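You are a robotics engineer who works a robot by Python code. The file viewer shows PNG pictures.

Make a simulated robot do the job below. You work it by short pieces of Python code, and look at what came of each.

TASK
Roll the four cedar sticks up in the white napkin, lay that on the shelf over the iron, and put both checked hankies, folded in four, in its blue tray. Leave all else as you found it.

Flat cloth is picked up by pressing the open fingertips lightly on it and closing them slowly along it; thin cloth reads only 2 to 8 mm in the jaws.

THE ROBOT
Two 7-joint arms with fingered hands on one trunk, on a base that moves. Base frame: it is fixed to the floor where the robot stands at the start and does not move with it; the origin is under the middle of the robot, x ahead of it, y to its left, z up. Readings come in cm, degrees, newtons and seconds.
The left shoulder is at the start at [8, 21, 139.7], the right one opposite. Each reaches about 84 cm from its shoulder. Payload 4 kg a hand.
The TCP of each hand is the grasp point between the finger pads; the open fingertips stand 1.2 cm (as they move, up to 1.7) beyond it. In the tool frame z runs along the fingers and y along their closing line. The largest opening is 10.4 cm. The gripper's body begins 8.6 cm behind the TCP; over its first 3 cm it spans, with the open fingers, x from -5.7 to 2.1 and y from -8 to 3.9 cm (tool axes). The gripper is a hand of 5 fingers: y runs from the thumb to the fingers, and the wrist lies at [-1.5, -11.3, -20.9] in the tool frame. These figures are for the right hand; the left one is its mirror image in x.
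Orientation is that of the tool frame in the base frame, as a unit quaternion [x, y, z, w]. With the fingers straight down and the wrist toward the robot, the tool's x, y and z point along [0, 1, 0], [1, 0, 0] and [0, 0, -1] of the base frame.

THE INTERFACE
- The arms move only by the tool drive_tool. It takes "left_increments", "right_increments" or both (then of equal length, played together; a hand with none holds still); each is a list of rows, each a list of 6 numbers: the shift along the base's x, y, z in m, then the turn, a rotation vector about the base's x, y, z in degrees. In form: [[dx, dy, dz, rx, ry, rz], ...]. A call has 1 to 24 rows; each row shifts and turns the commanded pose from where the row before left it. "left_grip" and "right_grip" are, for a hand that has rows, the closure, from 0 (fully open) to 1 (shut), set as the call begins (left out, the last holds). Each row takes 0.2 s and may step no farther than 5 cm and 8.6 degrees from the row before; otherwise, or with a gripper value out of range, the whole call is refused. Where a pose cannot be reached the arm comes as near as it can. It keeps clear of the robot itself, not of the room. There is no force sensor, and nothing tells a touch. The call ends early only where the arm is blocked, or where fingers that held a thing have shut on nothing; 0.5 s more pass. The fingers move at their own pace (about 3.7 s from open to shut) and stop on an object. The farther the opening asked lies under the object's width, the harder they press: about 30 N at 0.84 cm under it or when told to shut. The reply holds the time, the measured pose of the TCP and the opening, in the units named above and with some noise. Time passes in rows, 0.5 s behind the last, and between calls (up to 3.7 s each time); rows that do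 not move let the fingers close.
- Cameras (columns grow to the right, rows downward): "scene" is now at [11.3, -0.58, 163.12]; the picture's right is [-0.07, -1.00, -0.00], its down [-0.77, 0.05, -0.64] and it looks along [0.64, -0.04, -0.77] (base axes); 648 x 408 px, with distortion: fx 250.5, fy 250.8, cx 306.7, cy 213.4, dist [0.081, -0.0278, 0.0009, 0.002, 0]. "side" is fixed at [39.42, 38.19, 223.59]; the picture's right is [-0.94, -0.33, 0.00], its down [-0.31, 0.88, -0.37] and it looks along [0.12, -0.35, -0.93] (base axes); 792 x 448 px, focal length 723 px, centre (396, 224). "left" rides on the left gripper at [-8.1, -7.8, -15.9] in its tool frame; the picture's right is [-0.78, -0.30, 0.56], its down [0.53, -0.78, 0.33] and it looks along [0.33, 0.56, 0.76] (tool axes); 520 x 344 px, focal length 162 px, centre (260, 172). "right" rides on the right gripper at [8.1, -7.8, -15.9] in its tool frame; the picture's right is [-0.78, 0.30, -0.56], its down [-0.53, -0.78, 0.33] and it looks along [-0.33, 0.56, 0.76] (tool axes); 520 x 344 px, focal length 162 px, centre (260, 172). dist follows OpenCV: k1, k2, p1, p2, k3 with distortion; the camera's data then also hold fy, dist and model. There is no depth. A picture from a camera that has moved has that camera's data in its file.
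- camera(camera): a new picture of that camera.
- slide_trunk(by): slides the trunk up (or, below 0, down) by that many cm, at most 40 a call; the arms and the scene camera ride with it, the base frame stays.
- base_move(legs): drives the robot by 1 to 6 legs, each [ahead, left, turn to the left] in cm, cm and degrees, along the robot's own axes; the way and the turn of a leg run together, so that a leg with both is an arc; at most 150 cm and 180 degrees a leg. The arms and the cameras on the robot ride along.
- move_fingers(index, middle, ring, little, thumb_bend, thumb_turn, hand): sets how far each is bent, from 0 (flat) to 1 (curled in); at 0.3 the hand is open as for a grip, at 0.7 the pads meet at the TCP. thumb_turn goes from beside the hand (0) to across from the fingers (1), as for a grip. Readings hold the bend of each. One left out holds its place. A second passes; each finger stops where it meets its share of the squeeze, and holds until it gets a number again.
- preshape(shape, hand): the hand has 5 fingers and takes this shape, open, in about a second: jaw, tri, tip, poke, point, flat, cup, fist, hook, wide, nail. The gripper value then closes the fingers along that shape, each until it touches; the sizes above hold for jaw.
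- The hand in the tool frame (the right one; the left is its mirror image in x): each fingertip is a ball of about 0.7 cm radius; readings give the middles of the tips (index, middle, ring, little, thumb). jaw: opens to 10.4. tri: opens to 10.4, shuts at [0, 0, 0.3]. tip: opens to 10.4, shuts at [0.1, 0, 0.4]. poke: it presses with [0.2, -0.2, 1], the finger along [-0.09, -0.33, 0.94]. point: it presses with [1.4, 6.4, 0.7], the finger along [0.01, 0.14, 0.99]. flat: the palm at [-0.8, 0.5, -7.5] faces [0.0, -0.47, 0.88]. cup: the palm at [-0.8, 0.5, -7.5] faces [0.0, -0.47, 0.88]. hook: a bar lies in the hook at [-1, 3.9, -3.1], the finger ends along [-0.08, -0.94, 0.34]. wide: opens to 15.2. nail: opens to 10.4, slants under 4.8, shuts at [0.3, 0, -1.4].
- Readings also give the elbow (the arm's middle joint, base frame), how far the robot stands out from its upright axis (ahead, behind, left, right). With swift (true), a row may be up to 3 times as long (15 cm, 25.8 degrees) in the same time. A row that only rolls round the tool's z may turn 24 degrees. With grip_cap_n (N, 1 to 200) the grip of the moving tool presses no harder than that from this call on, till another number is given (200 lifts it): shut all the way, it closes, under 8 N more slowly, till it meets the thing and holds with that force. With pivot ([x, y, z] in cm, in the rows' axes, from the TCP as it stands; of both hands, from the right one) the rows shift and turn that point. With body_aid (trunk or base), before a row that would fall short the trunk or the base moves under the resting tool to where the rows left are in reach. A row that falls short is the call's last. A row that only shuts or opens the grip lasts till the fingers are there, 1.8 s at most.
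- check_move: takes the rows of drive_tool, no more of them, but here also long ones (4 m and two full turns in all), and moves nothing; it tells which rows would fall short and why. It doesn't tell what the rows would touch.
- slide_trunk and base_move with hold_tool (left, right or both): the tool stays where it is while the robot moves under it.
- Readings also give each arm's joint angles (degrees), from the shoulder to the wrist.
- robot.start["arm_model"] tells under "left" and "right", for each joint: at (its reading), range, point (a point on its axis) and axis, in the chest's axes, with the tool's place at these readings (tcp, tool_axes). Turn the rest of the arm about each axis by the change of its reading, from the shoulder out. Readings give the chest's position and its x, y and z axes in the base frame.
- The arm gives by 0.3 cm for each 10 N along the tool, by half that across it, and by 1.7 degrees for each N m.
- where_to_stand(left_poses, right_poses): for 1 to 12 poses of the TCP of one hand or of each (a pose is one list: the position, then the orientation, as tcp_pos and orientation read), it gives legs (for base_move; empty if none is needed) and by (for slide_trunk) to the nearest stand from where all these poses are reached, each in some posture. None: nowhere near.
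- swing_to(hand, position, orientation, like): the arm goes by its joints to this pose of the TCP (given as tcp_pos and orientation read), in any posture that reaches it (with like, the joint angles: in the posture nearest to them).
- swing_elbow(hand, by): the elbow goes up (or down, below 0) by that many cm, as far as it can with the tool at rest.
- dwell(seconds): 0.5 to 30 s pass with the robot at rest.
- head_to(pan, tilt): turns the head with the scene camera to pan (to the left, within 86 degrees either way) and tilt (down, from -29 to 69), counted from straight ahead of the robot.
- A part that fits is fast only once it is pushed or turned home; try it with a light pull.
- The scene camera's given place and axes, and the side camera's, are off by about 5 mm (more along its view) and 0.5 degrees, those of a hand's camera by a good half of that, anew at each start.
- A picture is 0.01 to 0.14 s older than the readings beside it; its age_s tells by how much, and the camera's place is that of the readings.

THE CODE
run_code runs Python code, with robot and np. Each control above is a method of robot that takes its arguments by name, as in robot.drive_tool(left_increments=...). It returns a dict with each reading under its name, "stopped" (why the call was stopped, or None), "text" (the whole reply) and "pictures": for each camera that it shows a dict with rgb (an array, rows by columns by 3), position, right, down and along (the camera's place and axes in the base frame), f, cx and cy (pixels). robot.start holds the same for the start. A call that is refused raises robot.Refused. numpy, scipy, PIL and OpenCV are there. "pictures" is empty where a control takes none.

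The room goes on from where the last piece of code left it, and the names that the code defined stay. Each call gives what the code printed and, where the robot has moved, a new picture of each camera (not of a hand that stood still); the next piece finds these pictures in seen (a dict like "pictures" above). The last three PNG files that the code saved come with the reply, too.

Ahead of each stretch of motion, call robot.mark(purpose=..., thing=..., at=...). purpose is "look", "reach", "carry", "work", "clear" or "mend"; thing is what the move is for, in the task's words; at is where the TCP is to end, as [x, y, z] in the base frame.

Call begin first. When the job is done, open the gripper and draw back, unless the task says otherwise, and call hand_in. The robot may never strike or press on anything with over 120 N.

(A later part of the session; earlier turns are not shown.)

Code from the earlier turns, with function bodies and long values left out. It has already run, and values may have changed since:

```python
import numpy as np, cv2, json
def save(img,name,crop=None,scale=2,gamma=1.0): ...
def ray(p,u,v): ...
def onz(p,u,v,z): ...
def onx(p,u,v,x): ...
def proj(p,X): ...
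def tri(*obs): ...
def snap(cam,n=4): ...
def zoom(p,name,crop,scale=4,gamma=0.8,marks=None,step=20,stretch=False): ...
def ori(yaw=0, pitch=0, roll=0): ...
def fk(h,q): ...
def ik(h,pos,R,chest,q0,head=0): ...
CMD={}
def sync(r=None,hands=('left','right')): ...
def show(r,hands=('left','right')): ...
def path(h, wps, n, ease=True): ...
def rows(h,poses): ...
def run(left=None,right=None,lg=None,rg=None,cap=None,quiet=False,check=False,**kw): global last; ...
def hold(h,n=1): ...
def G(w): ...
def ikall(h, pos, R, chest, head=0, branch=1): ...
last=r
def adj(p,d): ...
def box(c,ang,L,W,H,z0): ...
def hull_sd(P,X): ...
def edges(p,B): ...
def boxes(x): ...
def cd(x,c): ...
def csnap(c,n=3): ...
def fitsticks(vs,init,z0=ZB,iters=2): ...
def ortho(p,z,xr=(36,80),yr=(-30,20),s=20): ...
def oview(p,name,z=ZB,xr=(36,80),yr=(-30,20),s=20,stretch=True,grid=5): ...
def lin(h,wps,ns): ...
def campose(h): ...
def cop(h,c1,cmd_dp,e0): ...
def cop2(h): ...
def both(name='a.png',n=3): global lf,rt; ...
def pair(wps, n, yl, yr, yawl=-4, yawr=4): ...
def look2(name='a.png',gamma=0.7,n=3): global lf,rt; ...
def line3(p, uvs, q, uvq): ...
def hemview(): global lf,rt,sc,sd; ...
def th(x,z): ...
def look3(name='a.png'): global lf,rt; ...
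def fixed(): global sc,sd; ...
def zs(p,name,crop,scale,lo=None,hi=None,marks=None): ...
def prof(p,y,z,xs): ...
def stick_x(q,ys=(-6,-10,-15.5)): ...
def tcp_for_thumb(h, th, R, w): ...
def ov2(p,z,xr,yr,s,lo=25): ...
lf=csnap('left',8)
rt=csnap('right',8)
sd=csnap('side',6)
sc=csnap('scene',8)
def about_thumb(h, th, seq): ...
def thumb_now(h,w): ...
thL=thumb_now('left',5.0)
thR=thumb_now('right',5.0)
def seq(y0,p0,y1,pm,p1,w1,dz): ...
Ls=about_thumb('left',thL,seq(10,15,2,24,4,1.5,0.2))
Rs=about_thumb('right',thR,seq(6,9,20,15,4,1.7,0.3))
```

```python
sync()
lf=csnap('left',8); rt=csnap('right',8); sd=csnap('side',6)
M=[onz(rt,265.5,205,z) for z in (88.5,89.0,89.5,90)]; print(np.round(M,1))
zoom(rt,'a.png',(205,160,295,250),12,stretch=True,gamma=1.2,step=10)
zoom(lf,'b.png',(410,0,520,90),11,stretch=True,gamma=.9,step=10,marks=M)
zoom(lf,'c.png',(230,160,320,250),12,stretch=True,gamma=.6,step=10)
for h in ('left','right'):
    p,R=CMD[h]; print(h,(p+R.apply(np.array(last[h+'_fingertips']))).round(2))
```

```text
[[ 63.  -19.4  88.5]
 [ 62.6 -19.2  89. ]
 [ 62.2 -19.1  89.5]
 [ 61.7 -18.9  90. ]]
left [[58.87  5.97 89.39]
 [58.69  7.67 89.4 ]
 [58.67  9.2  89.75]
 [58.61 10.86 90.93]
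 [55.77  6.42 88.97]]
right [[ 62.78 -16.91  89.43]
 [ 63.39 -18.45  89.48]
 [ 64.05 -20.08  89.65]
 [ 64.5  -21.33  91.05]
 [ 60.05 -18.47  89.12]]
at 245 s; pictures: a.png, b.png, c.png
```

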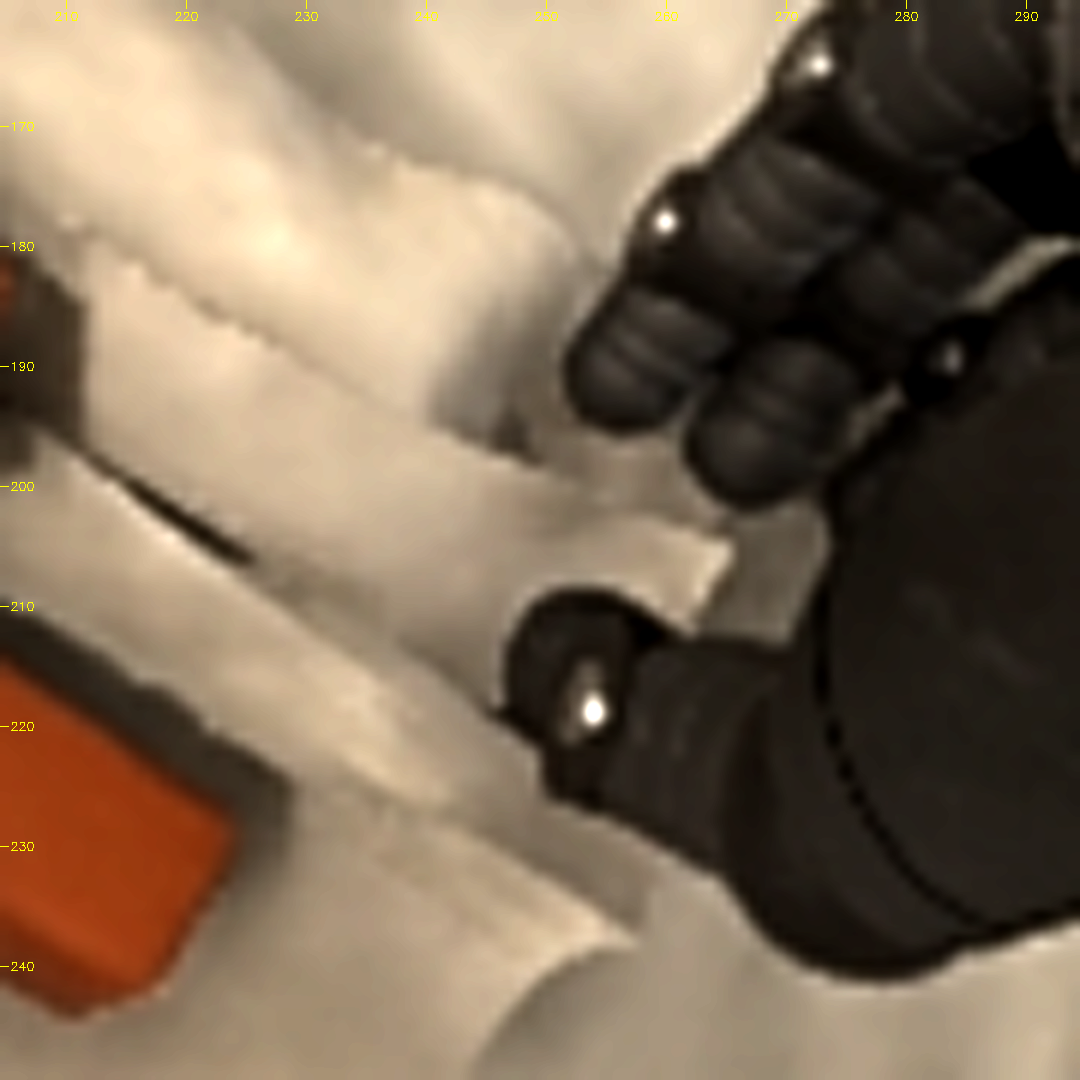

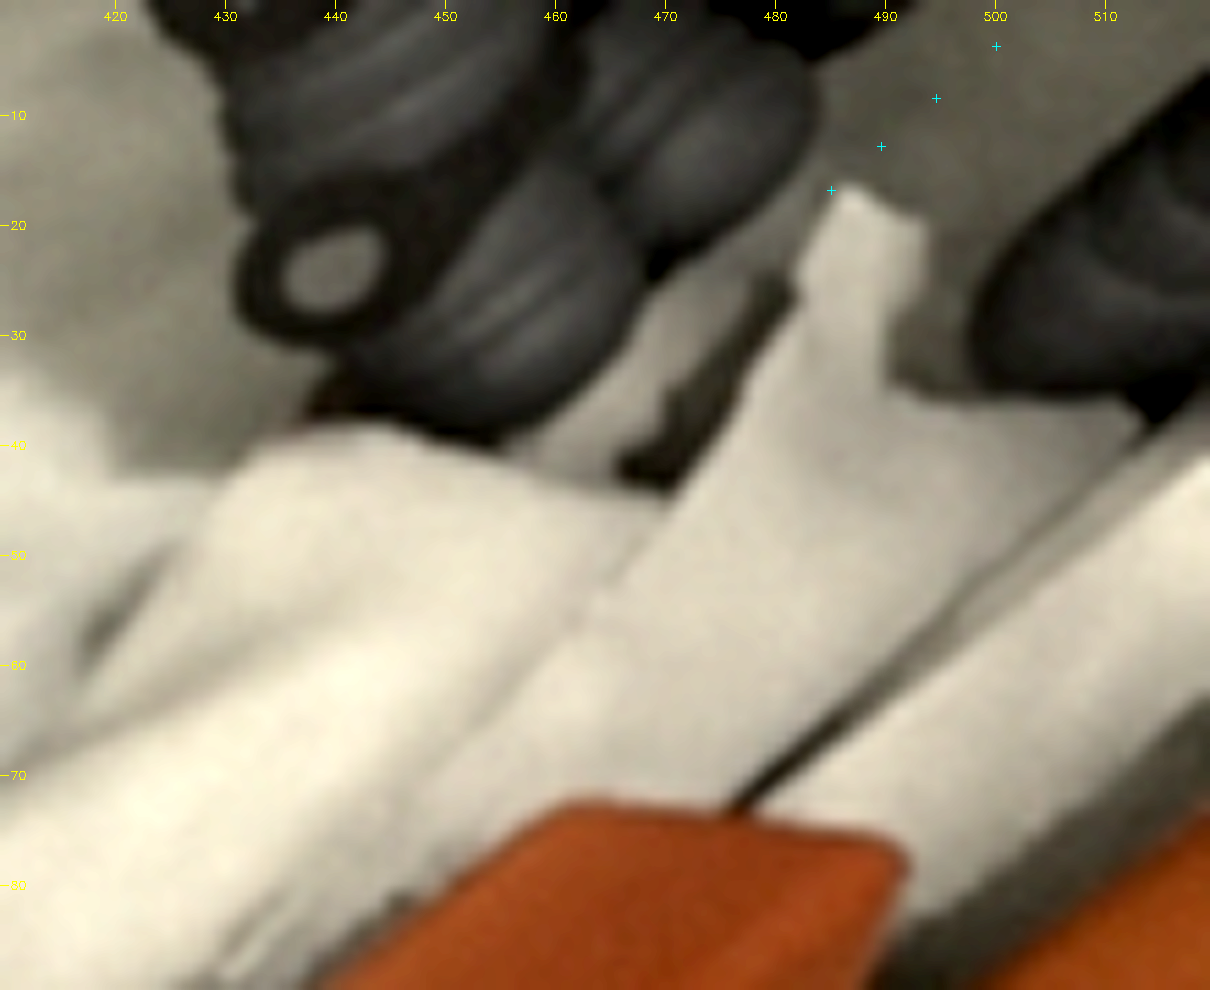

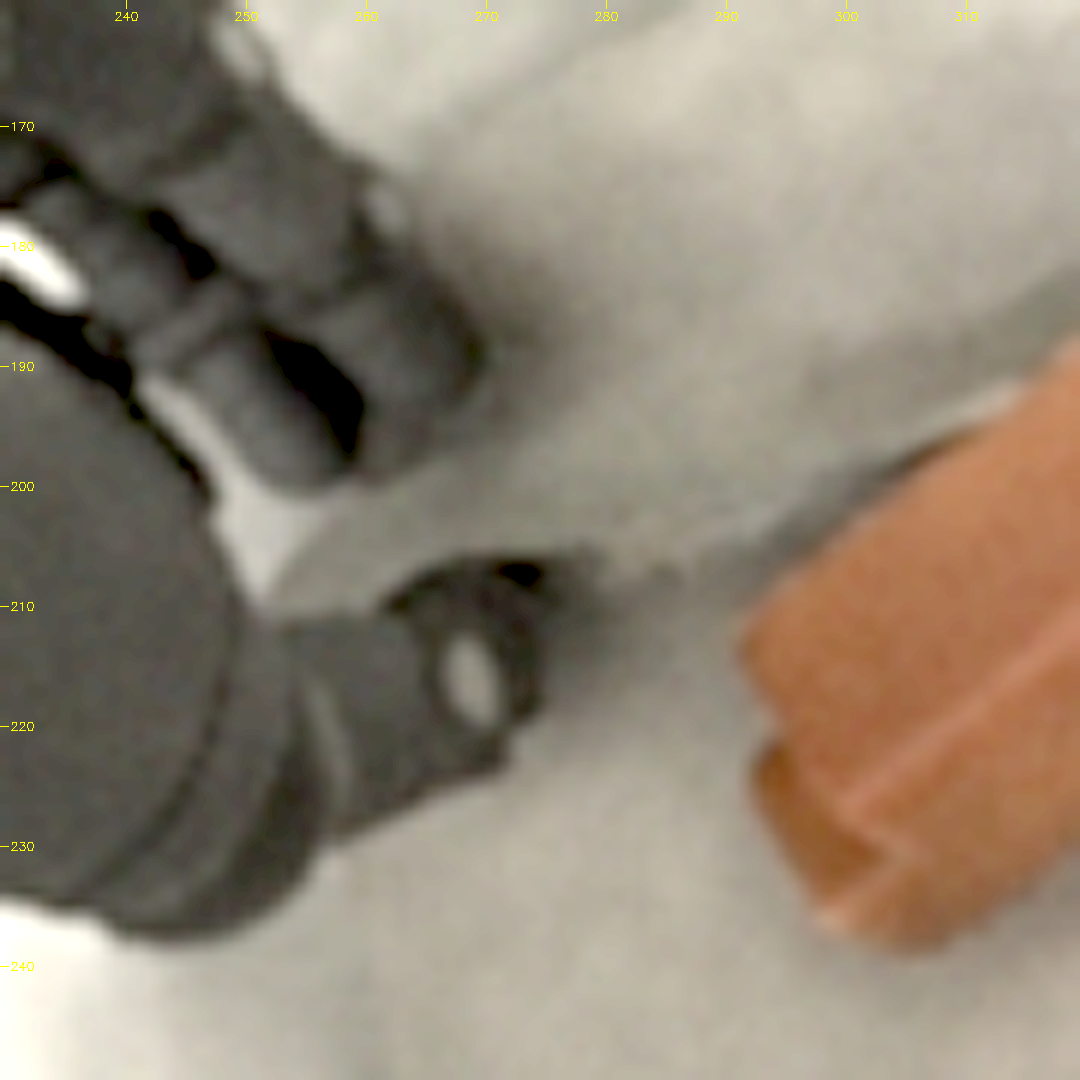

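```python
L=lin('left',[(CMD['left'][0]+[0.1,0,-0.15],None),(None,None)],[3,2])
Rr=path('right',[(CMD['right'][0]+[-0.3,-0.1,2.2],ori(12,5))],5)
r=run(left=L,right=Rr,lg=1,cap=20)
L=path('left',[((58.6,6.6,93.0),ori(4,5))],4)
r=run(left=L)
look3('a.png') ; sd=csnap('side',1); oview(sd,'b.png',88.2,(34,76),(-30,20),18,True)
```

```text
t 246.9 stopped None
left [57.31, 6.44, 89.42] err [-0.07 -0.05  0.07] [ 0.  -0.2 -0. ] w 0.0 bend [0.69, 0.71, 0.72, 0.72, 0.7, 1.0]
   tips [[-0.6, 0.5, 0.52], [1.1, 0.27, 0.42], [2.8, -0.03, -0.11], [4.27, 0.2, -1.21], [-0.01, -0.59, 0.37]] q [46.4, 38.0, -83.9, 97.5, 4.7, -67.7, 49.3] elb [22.2, 28.5, 101.9]
right [61.23, -18.1, 91.82] err [-0.04 -0.05 -0.  ] [0.  0.  0.3] w 1.86 bend [0.64, 0.64, 0.63, 0.63, 0.63, 1.0]
   tips [[0.58, 1.53, 0.31], [-1.09, 1.51, 0.32], [-2.85, 1.6, 0.16], [-4.18, 1.75, -1.23], [0.0, -1.69, 0.28]] q [30.8, 90.5, -120.3, 87.8, -137.6, 37.6, -101.6] elb [35.7, -45.0, 127.0]
t 248.7 stopped None
left [58.54, 6.68, 93.01] err [-0.06  0.08  0.01] [0.1 0.1 0.1] w 0.0 bend [0.68, 0.71, 0.72, 0.72, 0.7, 1.0]
   tips [[-0.6, 0.5, 0.52], [1.1, 0.27, 0.42], [2.8, -0.03, -0.11], [4.27, 0.2, -1.21], [-0.01, -0.59, 0.37]] q [39.3, 44.5, -75.5, 96.6, 13.0, -76.6, 48.7] elb [25.8, 28.5, 104.0]
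at 249 s; pictures: scene, right, left, side, a.png, b.png
```

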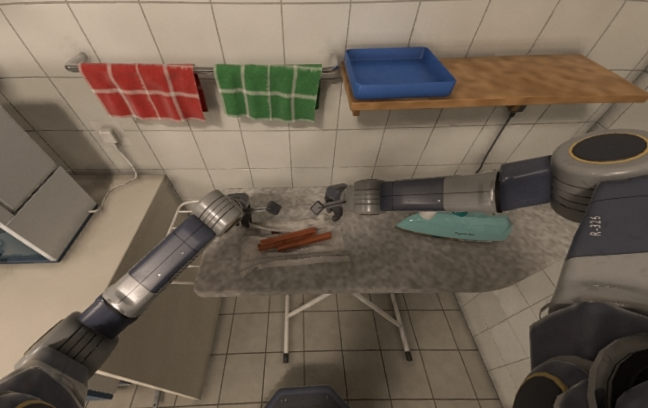

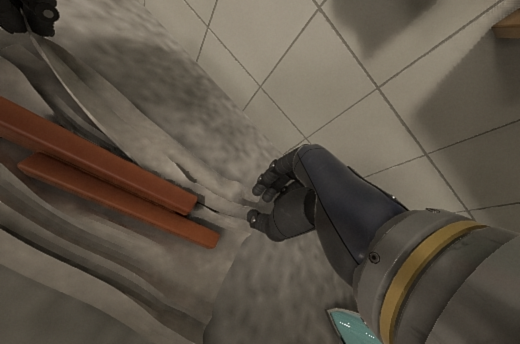

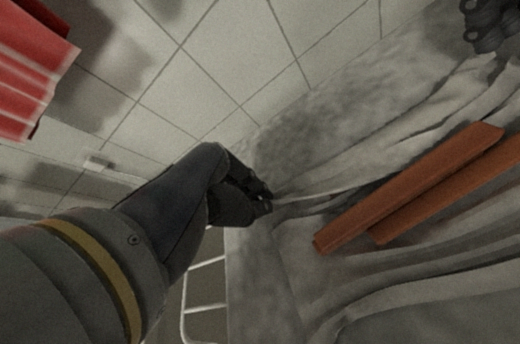

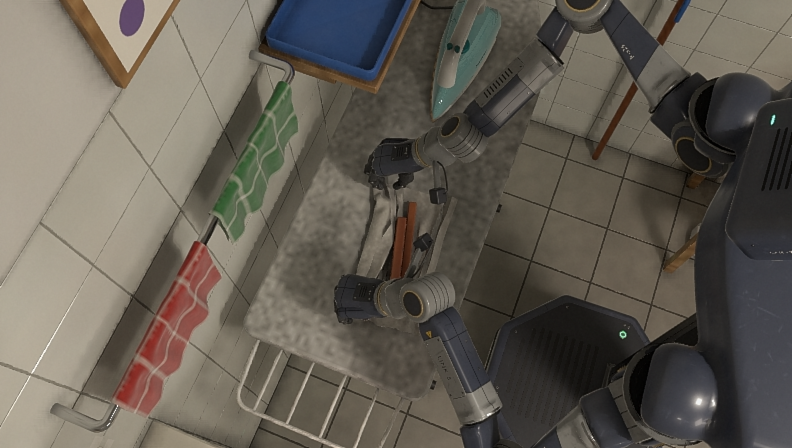

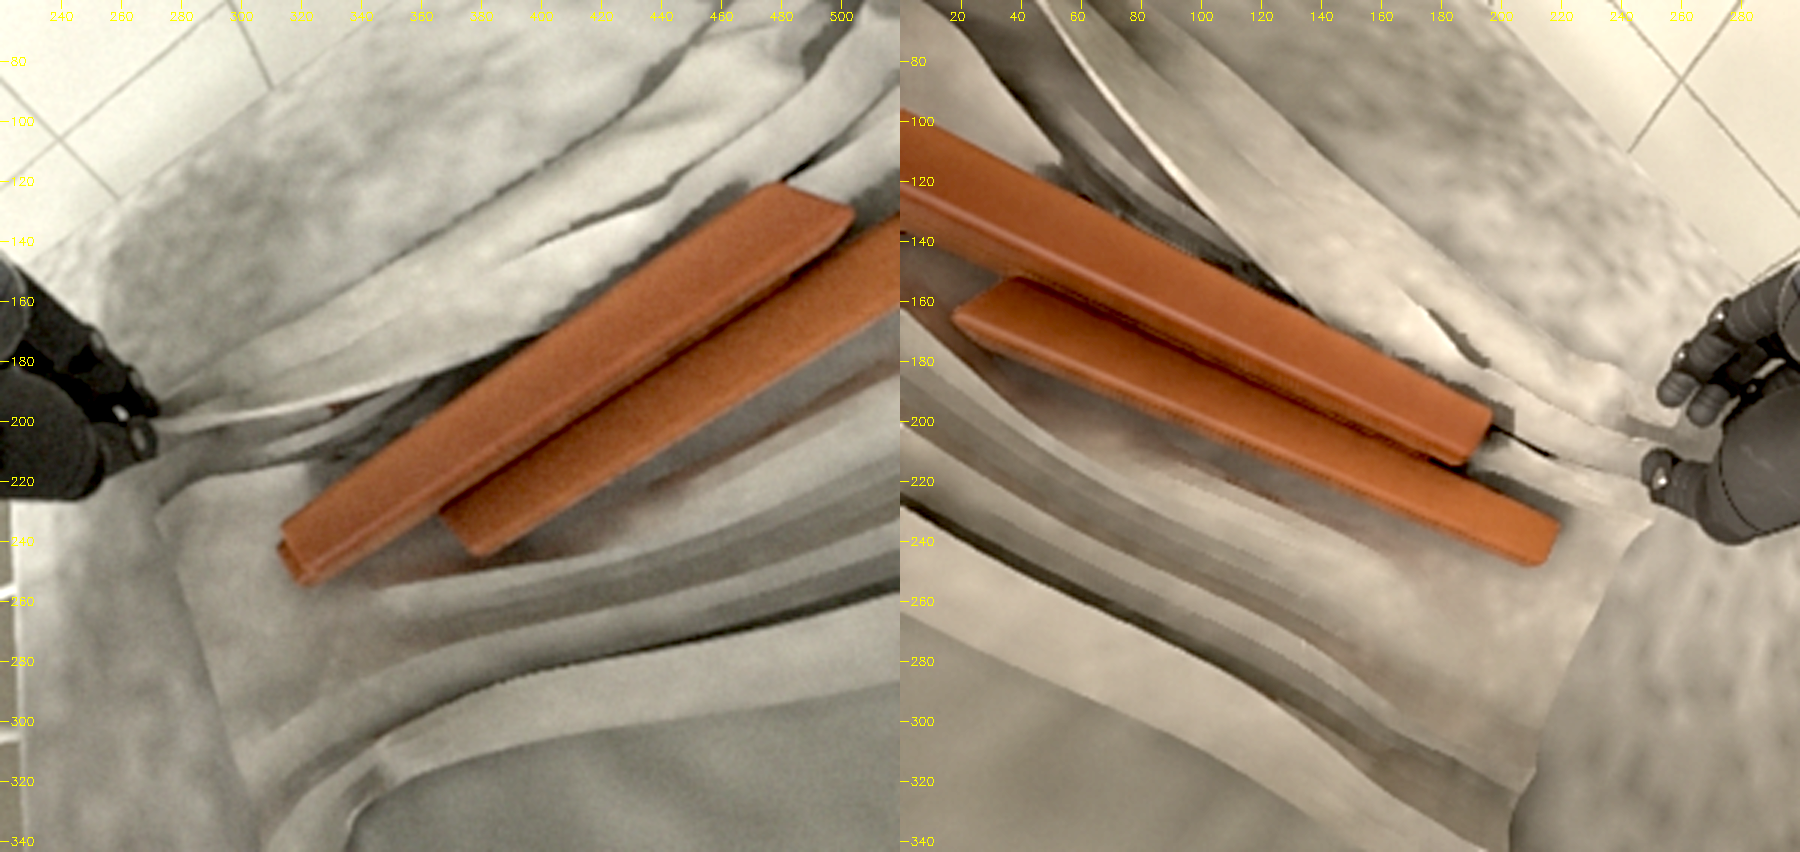

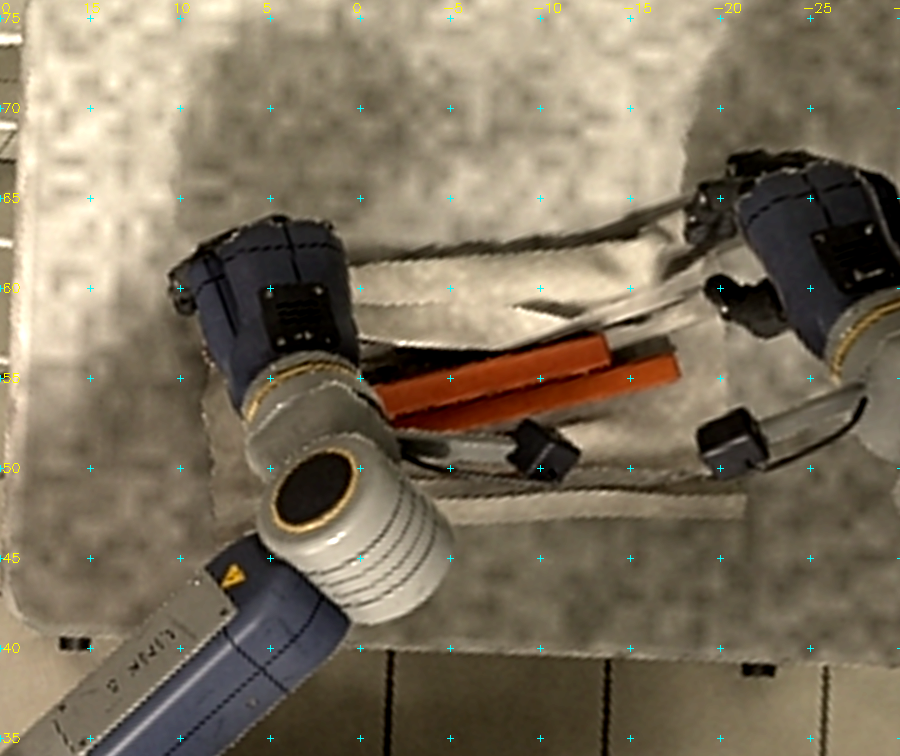

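```python
robot.mark(purpose='mend',thing='white napkin (open the far flap)',at=[65.0,8.2,96.0])
L=path('left',[((61.5,7.6,96.0),ori(6,3)),((65.0,8.2,96.0),ori(8,0))],[4,4])
r=run(left=L)
rt=csnap('right',1); lf=csnap('left',1)
zoom(rt,'a.png',(0,0,300,300),4,stretch=True,gamma=.7)
sd=csnap('side',1); oview(sd,'b.png',88.2,(34,76),(-30,20),18,True)
zoom(lf,'c.png',(240,60,520,344),4,stretch=True,gamma=.7)
```

```text
t 250.9 stopped None
left [64.98, 8.25, 95.97] err [-0.02  0.05 -0.03] [ 0.  -0.2  0. ] w 0.0 bend [0.68, 0.71, 0.72, 0.72, 0.7, 1.0]
   tips [[-0.6, 0.5, 0.52], [1.1, 0.27, 0.42], [2.8, -0.03, -0.11], [4.27, 0.2, -1.21], [-0.01, -0.59, 0.37]] q [28.9, 56.2, -65.1, 80.1, 24.4, -78.1, 46.0] elb [31.6, 27.3, 108.3]
at 251 s; pictures: scene, left, side, a.png, b.png, c.png
```

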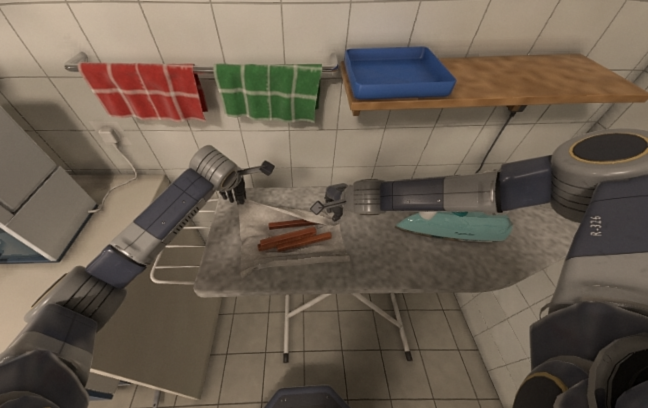

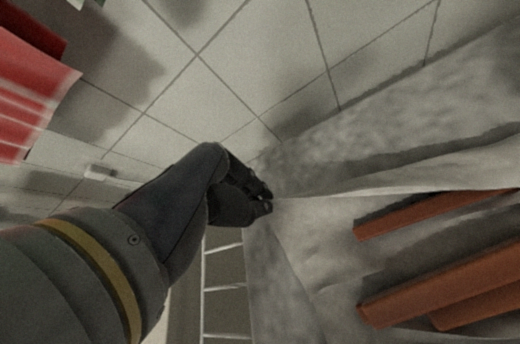

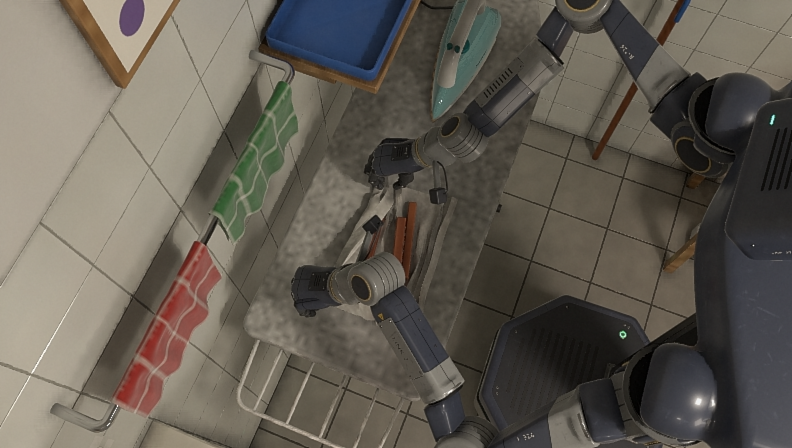

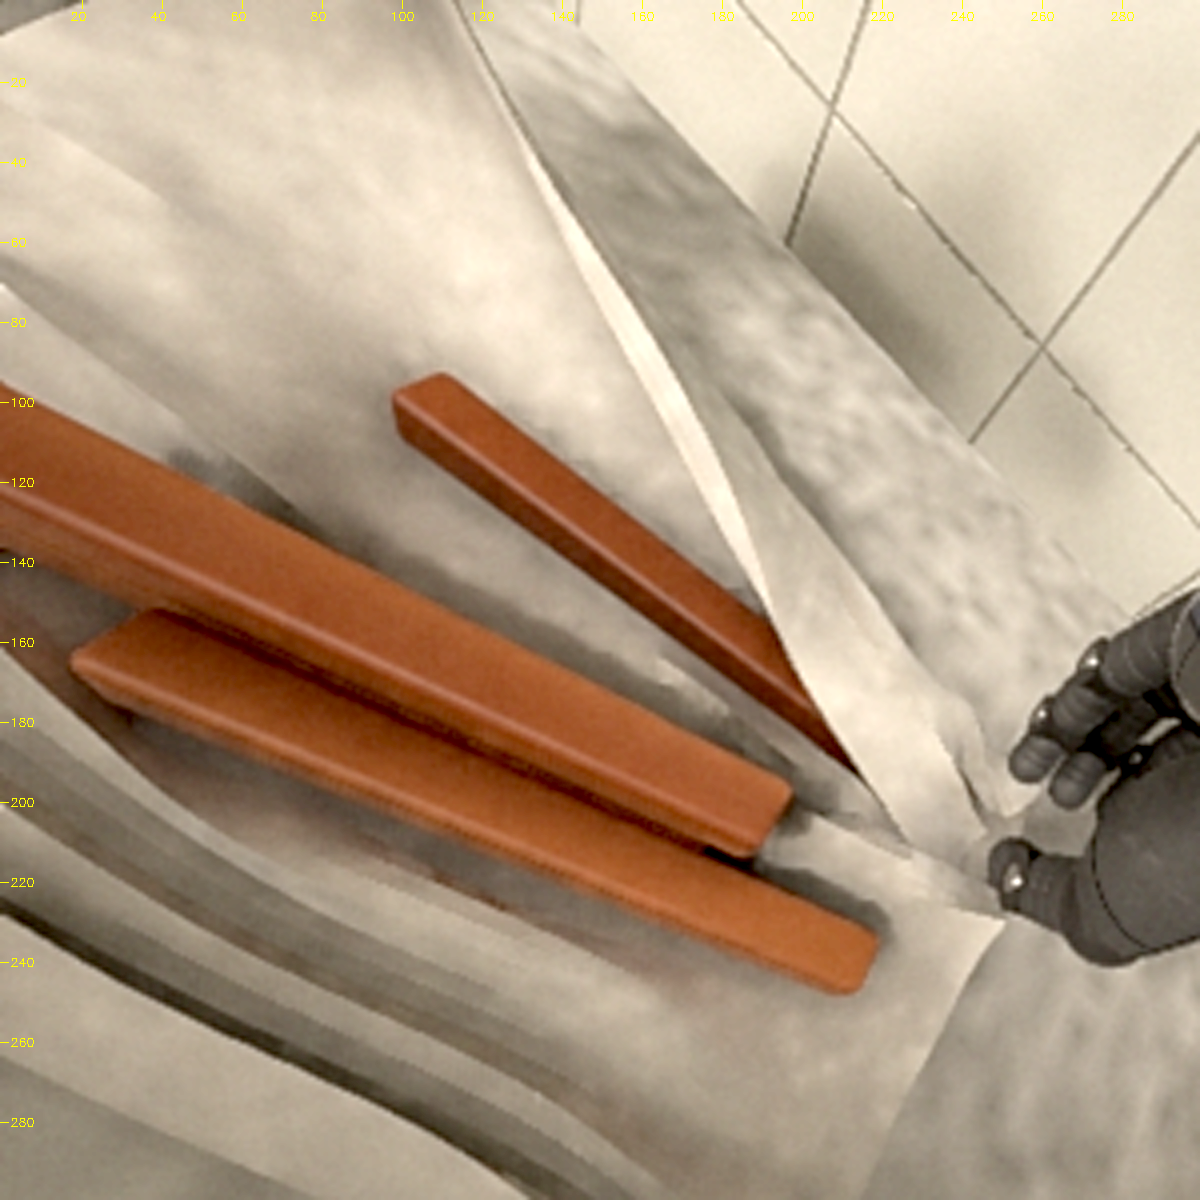

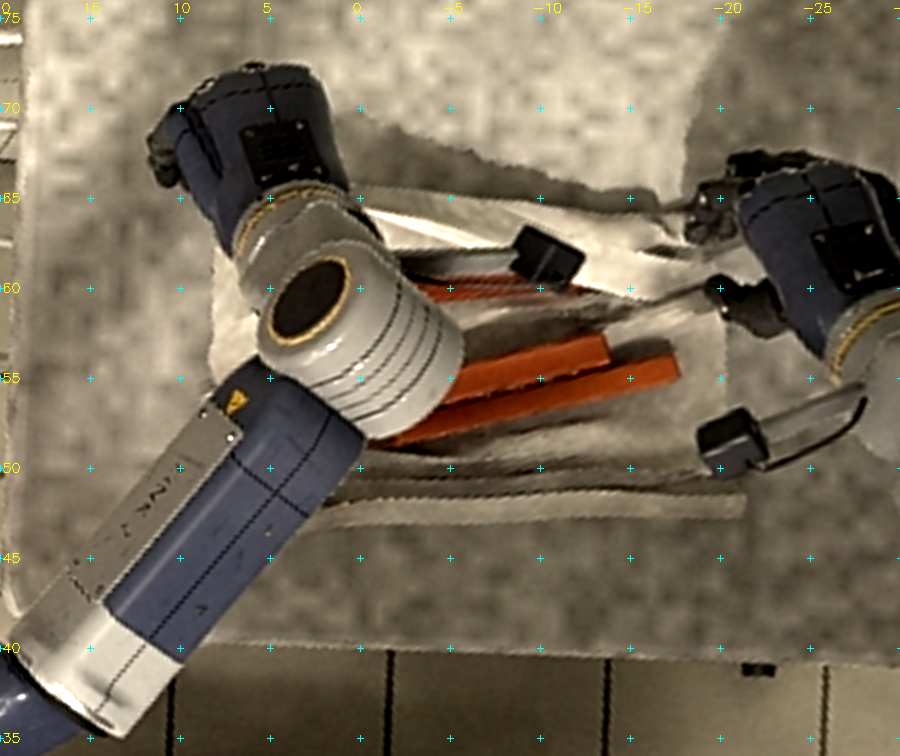

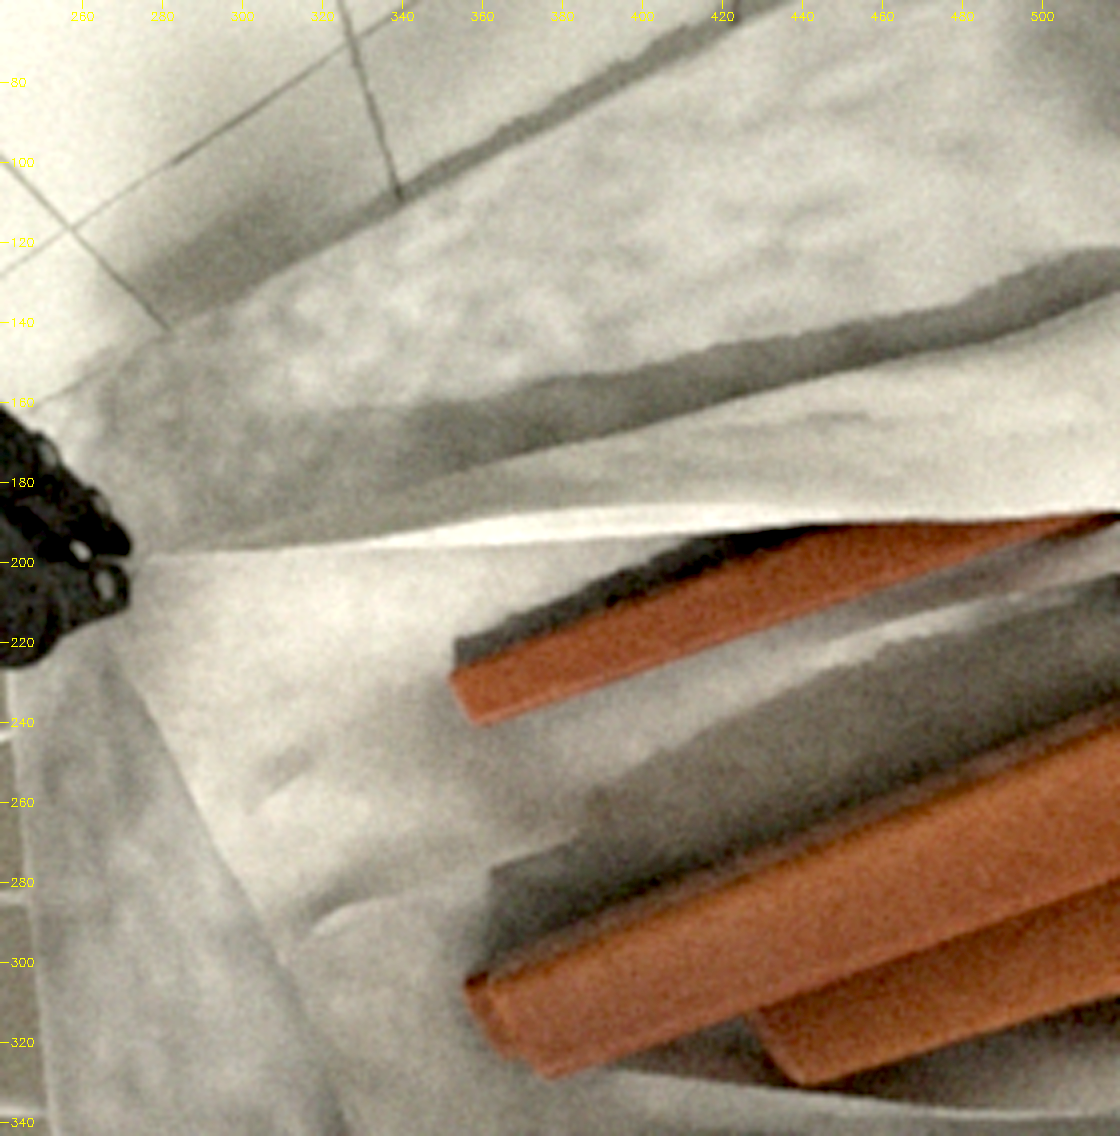

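```python
fixed()
print(CMD)
```

```text
{'left': [array([65. ,  8.2, 96. ]), Rotation.from_matrix(array([[-1.39173101e-01,  9.90268069e-01, -1.01983026e-17],
                            [ 9.90268069e-01,  1.39173101e-01, -3.28875396e-19],
                            [ 1.09365459e-18, -1.01448240e-17, -1.00000000e+00]]))], 'right': [array([ 61.27, -18.05,  91.82]), Rotation.from_matrix(array([[-0.20791169,  0.97442545,  0.08525118],
                            [ 0.9781476 ,  0.20712052,  0.0181207 ],
                            [ 0.        ,  0.08715574, -0.9961947 ]]))]}
at 251 s; pictures: b.png, c.png
```

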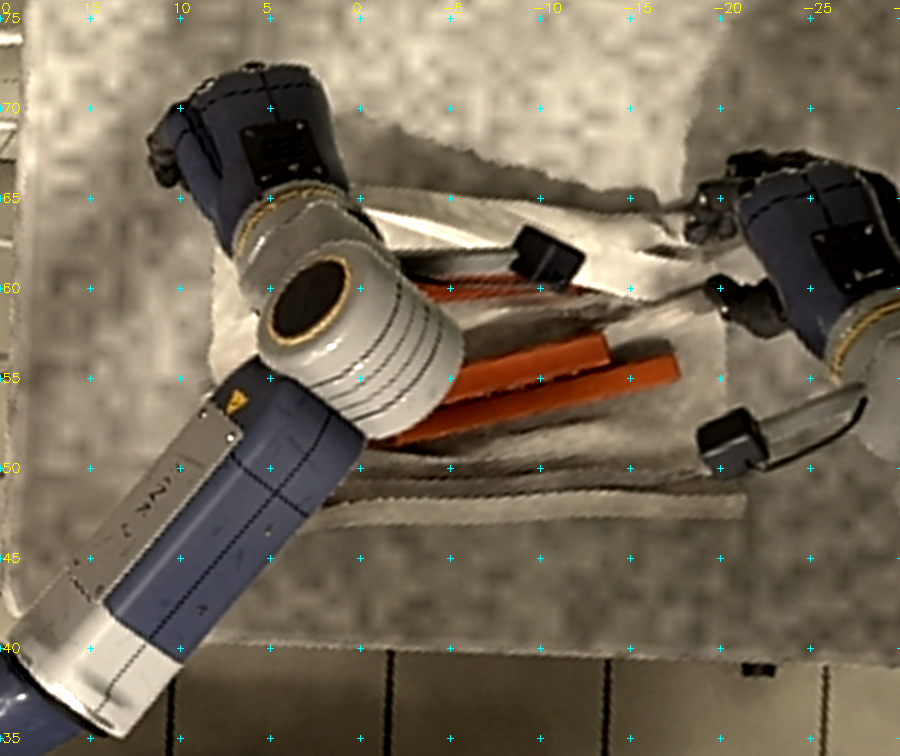

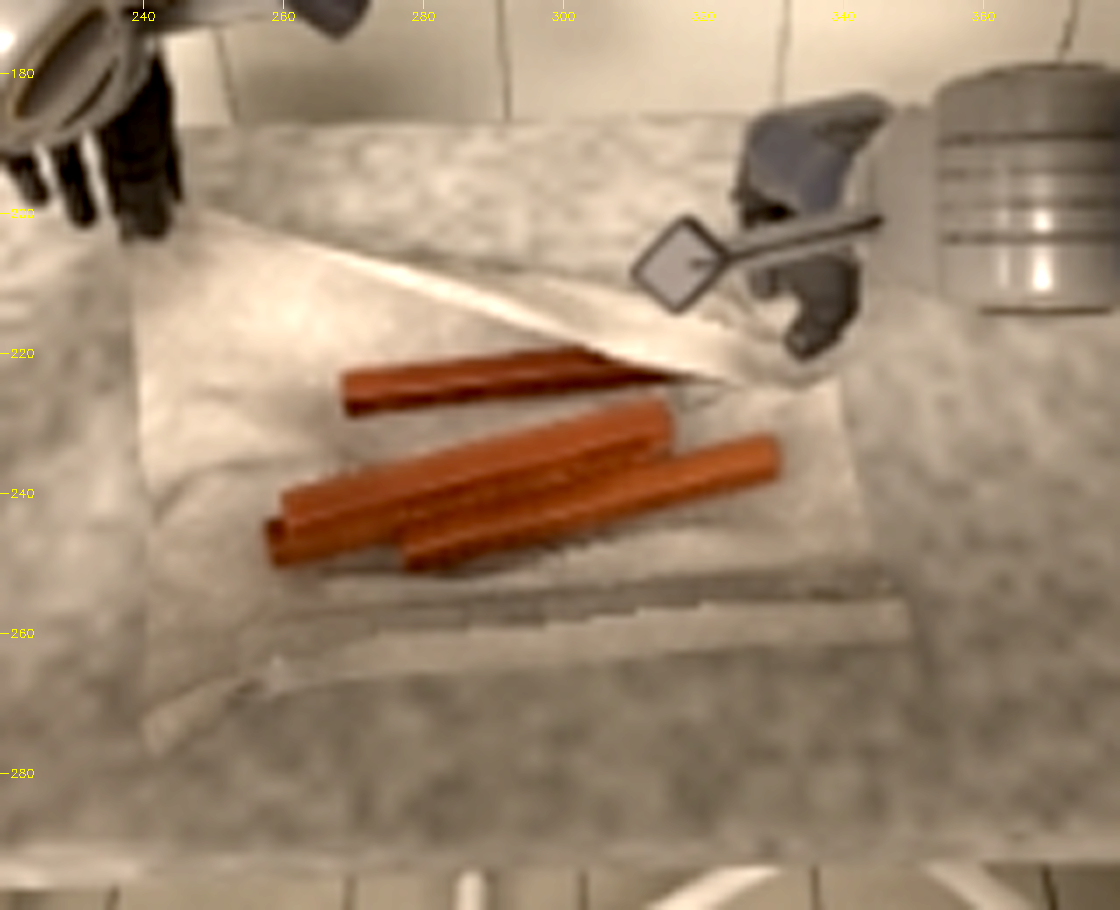

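```python
lf=csnap('left',3); rt=csnap('right',3)
zoom(lf,'a.png',(0,0,520,344),2.5,stretch=True,gamma=.7,step=40)
zoom(rt,'b.png',(0,0,520,344),2.5,stretch=True,gamma=.7,step=40)
zoom(sc,'c.png',(0,0,648,408),2,stretch=True,step=40)
show(last)
```

```text
t 250.9 stopped None
left [64.98, 8.25, 95.97] err [-0.02  0.05 -0.03] [ 0.  -0.2  0. ] w 0.0 bend [0.68, 0.71, 0.72, 0.72, 0.7, 1.0]
   tips [[-0.6, 0.5, 0.52], [1.1, 0.27, 0.42], [2.8, -0.03, -0.11], [4.27, 0.2, -1.21], [-0.01, -0.59, 0.37]] q [28.9, 56.2, -65.1, 80.1, 24.4, -78.1, 46.0] elb [31.6, 27.3, 108.3]
right [61.26, -18.11, 91.81] err [-0.01 -0.06 -0.01] [0.  0.  0.3] w 1.86 bend [0.64, 0.64, 0.63, 0.63, 0.63, 1.0]
   tips [[0.58, 1.53, 0.31], [-1.09, 1.51, 0.32], [-2.85, 1.6, 0.16], [-4.18, 1.75, -1.23], [0.0, -1.69, 0.28]] q [30.9, 90.6, -120.3, 87.9, -137.7, 37.7, -101.6] elb [35.7, -45.0, 127.0]
at 251 s; pictures: a.png, b.png, c.png
```

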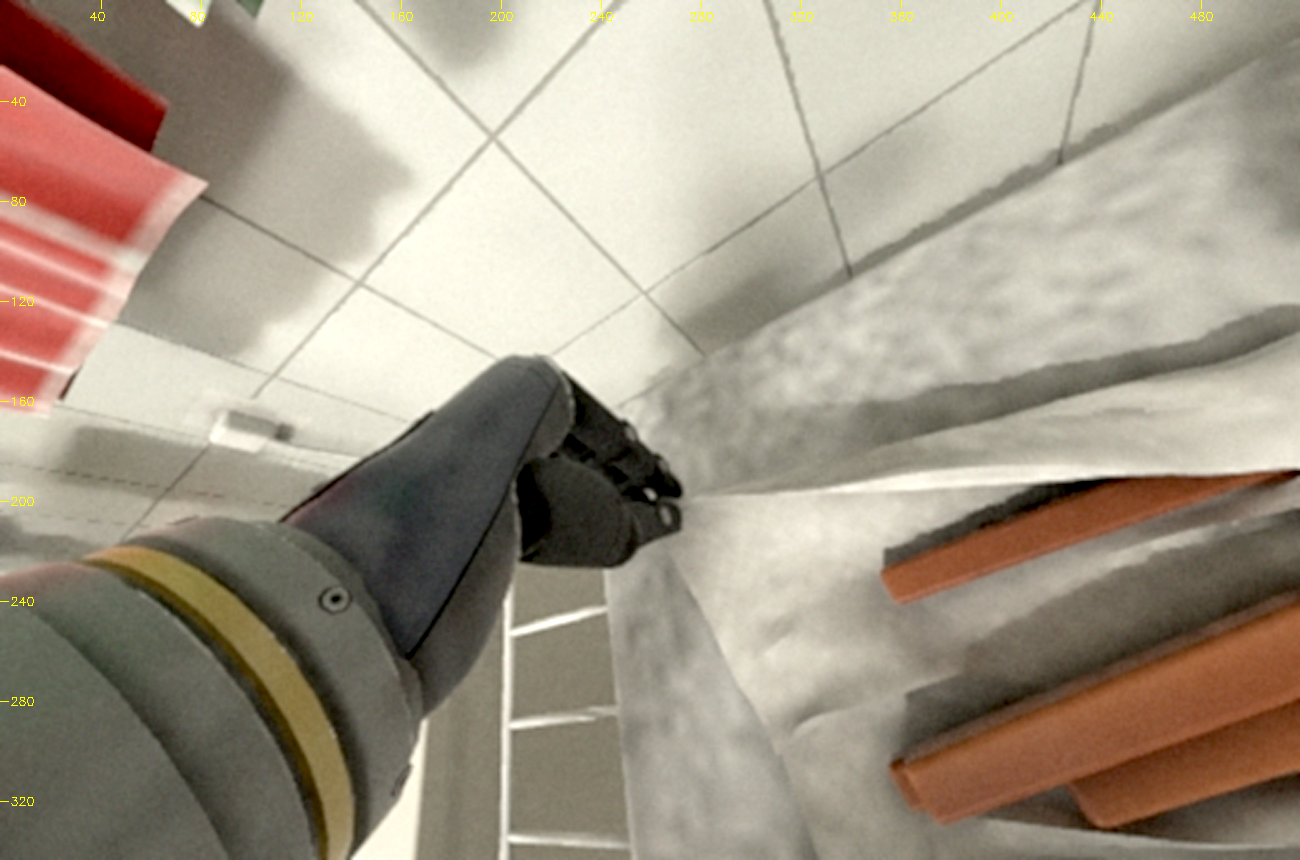

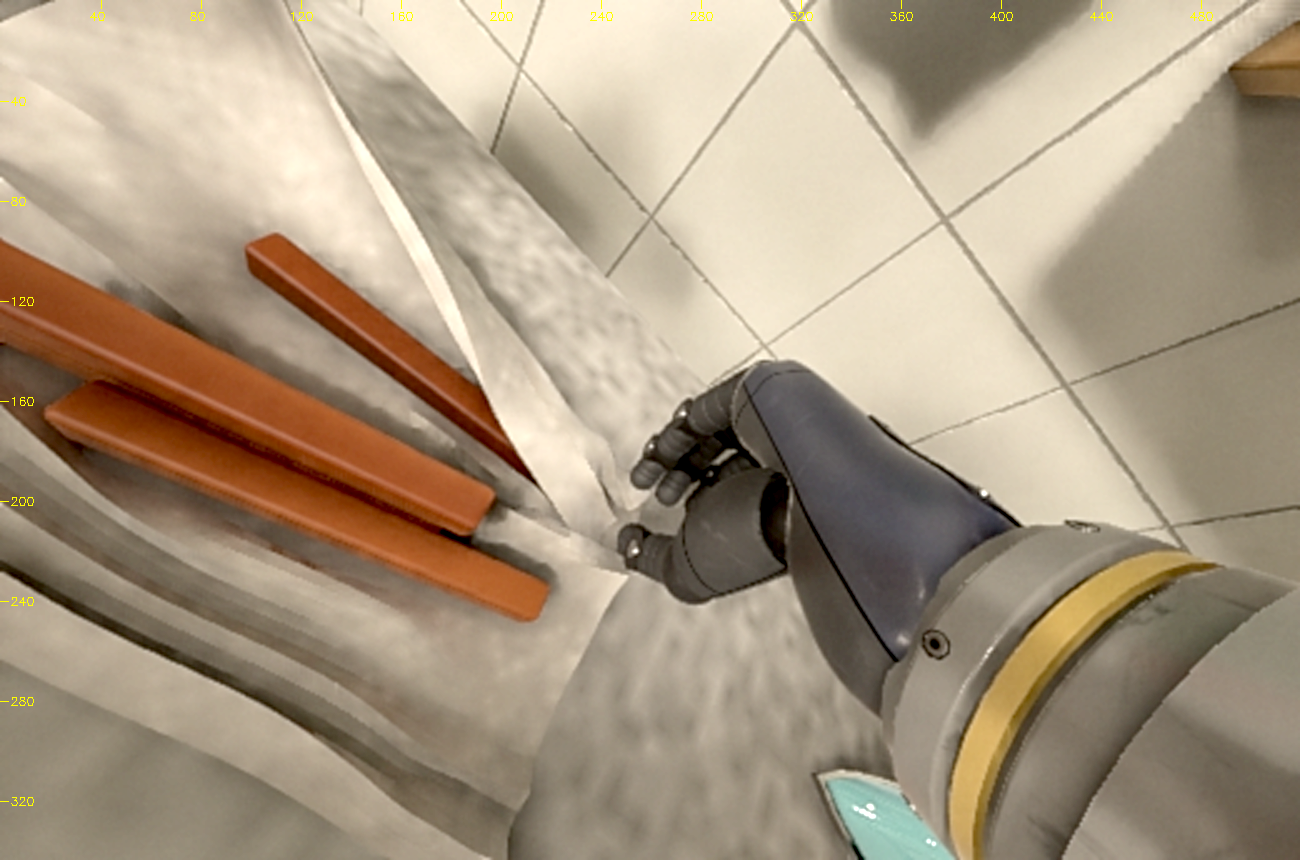

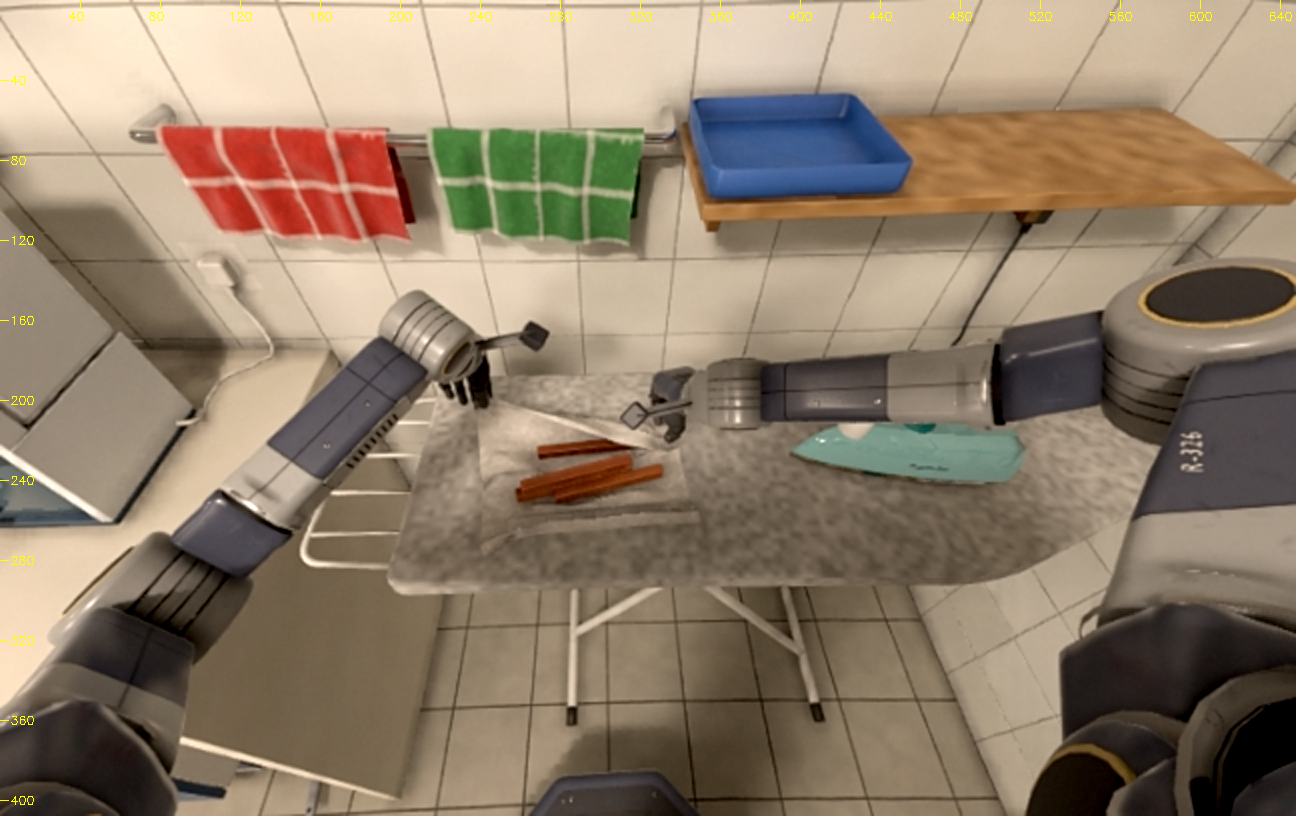

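```python
L=path('left',[((65.5,6.8,99.3),ori(0,0))],7)
Rr=path('right',[((61.3,-16,93.6),ori(10,3)),((61.3,-11.3,94.2),ori(6,0))],7)
run(left=L,right=Rr,check=True)
robot.mark(purpose='mend',thing='white napkin: far flap, right end',at=[61.3,-11.3,91.0])
r=run(left=L,right=Rr,rg=G(4.0))
fixed(); look2()
```

```text
left rows 7 max step 0.62 1.37
right rows 7 max step 1.21 1.34
every row is in reach
left fingertips at the last pose, as now bent (base frame): [[65.9, 6.2, 98.8], [65.7, 7.9, 98.9], [65.4, 9.6, 99.3], [65.6, 11.1, 100.5], [64.8, 6.8, 98.9]]
right fingertips at the last pose, as now bent (base frame): [[62.7, -10.5, 93.8], [62.8, -12.2, 93.9], [63.1, -13.9, 94.1], [63.5, -15.3, 95.4], [59.5, -11.4, 93.9]]
t 253.3 stopped None
left [65.46, 6.89, 99.28] err [-0.04  0.09 -0.02] [ 0.1  0.2 -0.2] w 0.0 bend [0.68, 0.71, 0.72, 0.72, 0.7, 1.0]
   tips [[-0.6, 0.5, 0.52], [1.1, 0.27, 0.42], [2.8, -0.03, -0.11], [4.27, 0.2, -1.21], [-0.01, -0.59, 0.37]] q [28.0, 61.0, -63.4, 79.8, 32.0, -78.2, 38.1] elb [33.0, 27.6, 110.4]
right [61.29, -11.22, 94.27] err [-0.01  0.08  0.07] [ 0.  -0.2  0.2] w 4.08 bend [0.55, 0.55, 0.54, 0.55, 0.55, 1.0]
   tips [[0.58, 2.66, 0.43], [-1.05, 2.63, 0.34], [-2.79, 2.81, 0.14], [-4.39, 2.88, -1.22], [-0.02, -2.77, 0.25]] q [17.3, 93.5, -116.2, 82.2, -123.7, 49.7, -100.6] elb [38.8, -38.8, 128.4]
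at 253 s; pictures: scene, right, left, side, b.png, c.png, a.png
```

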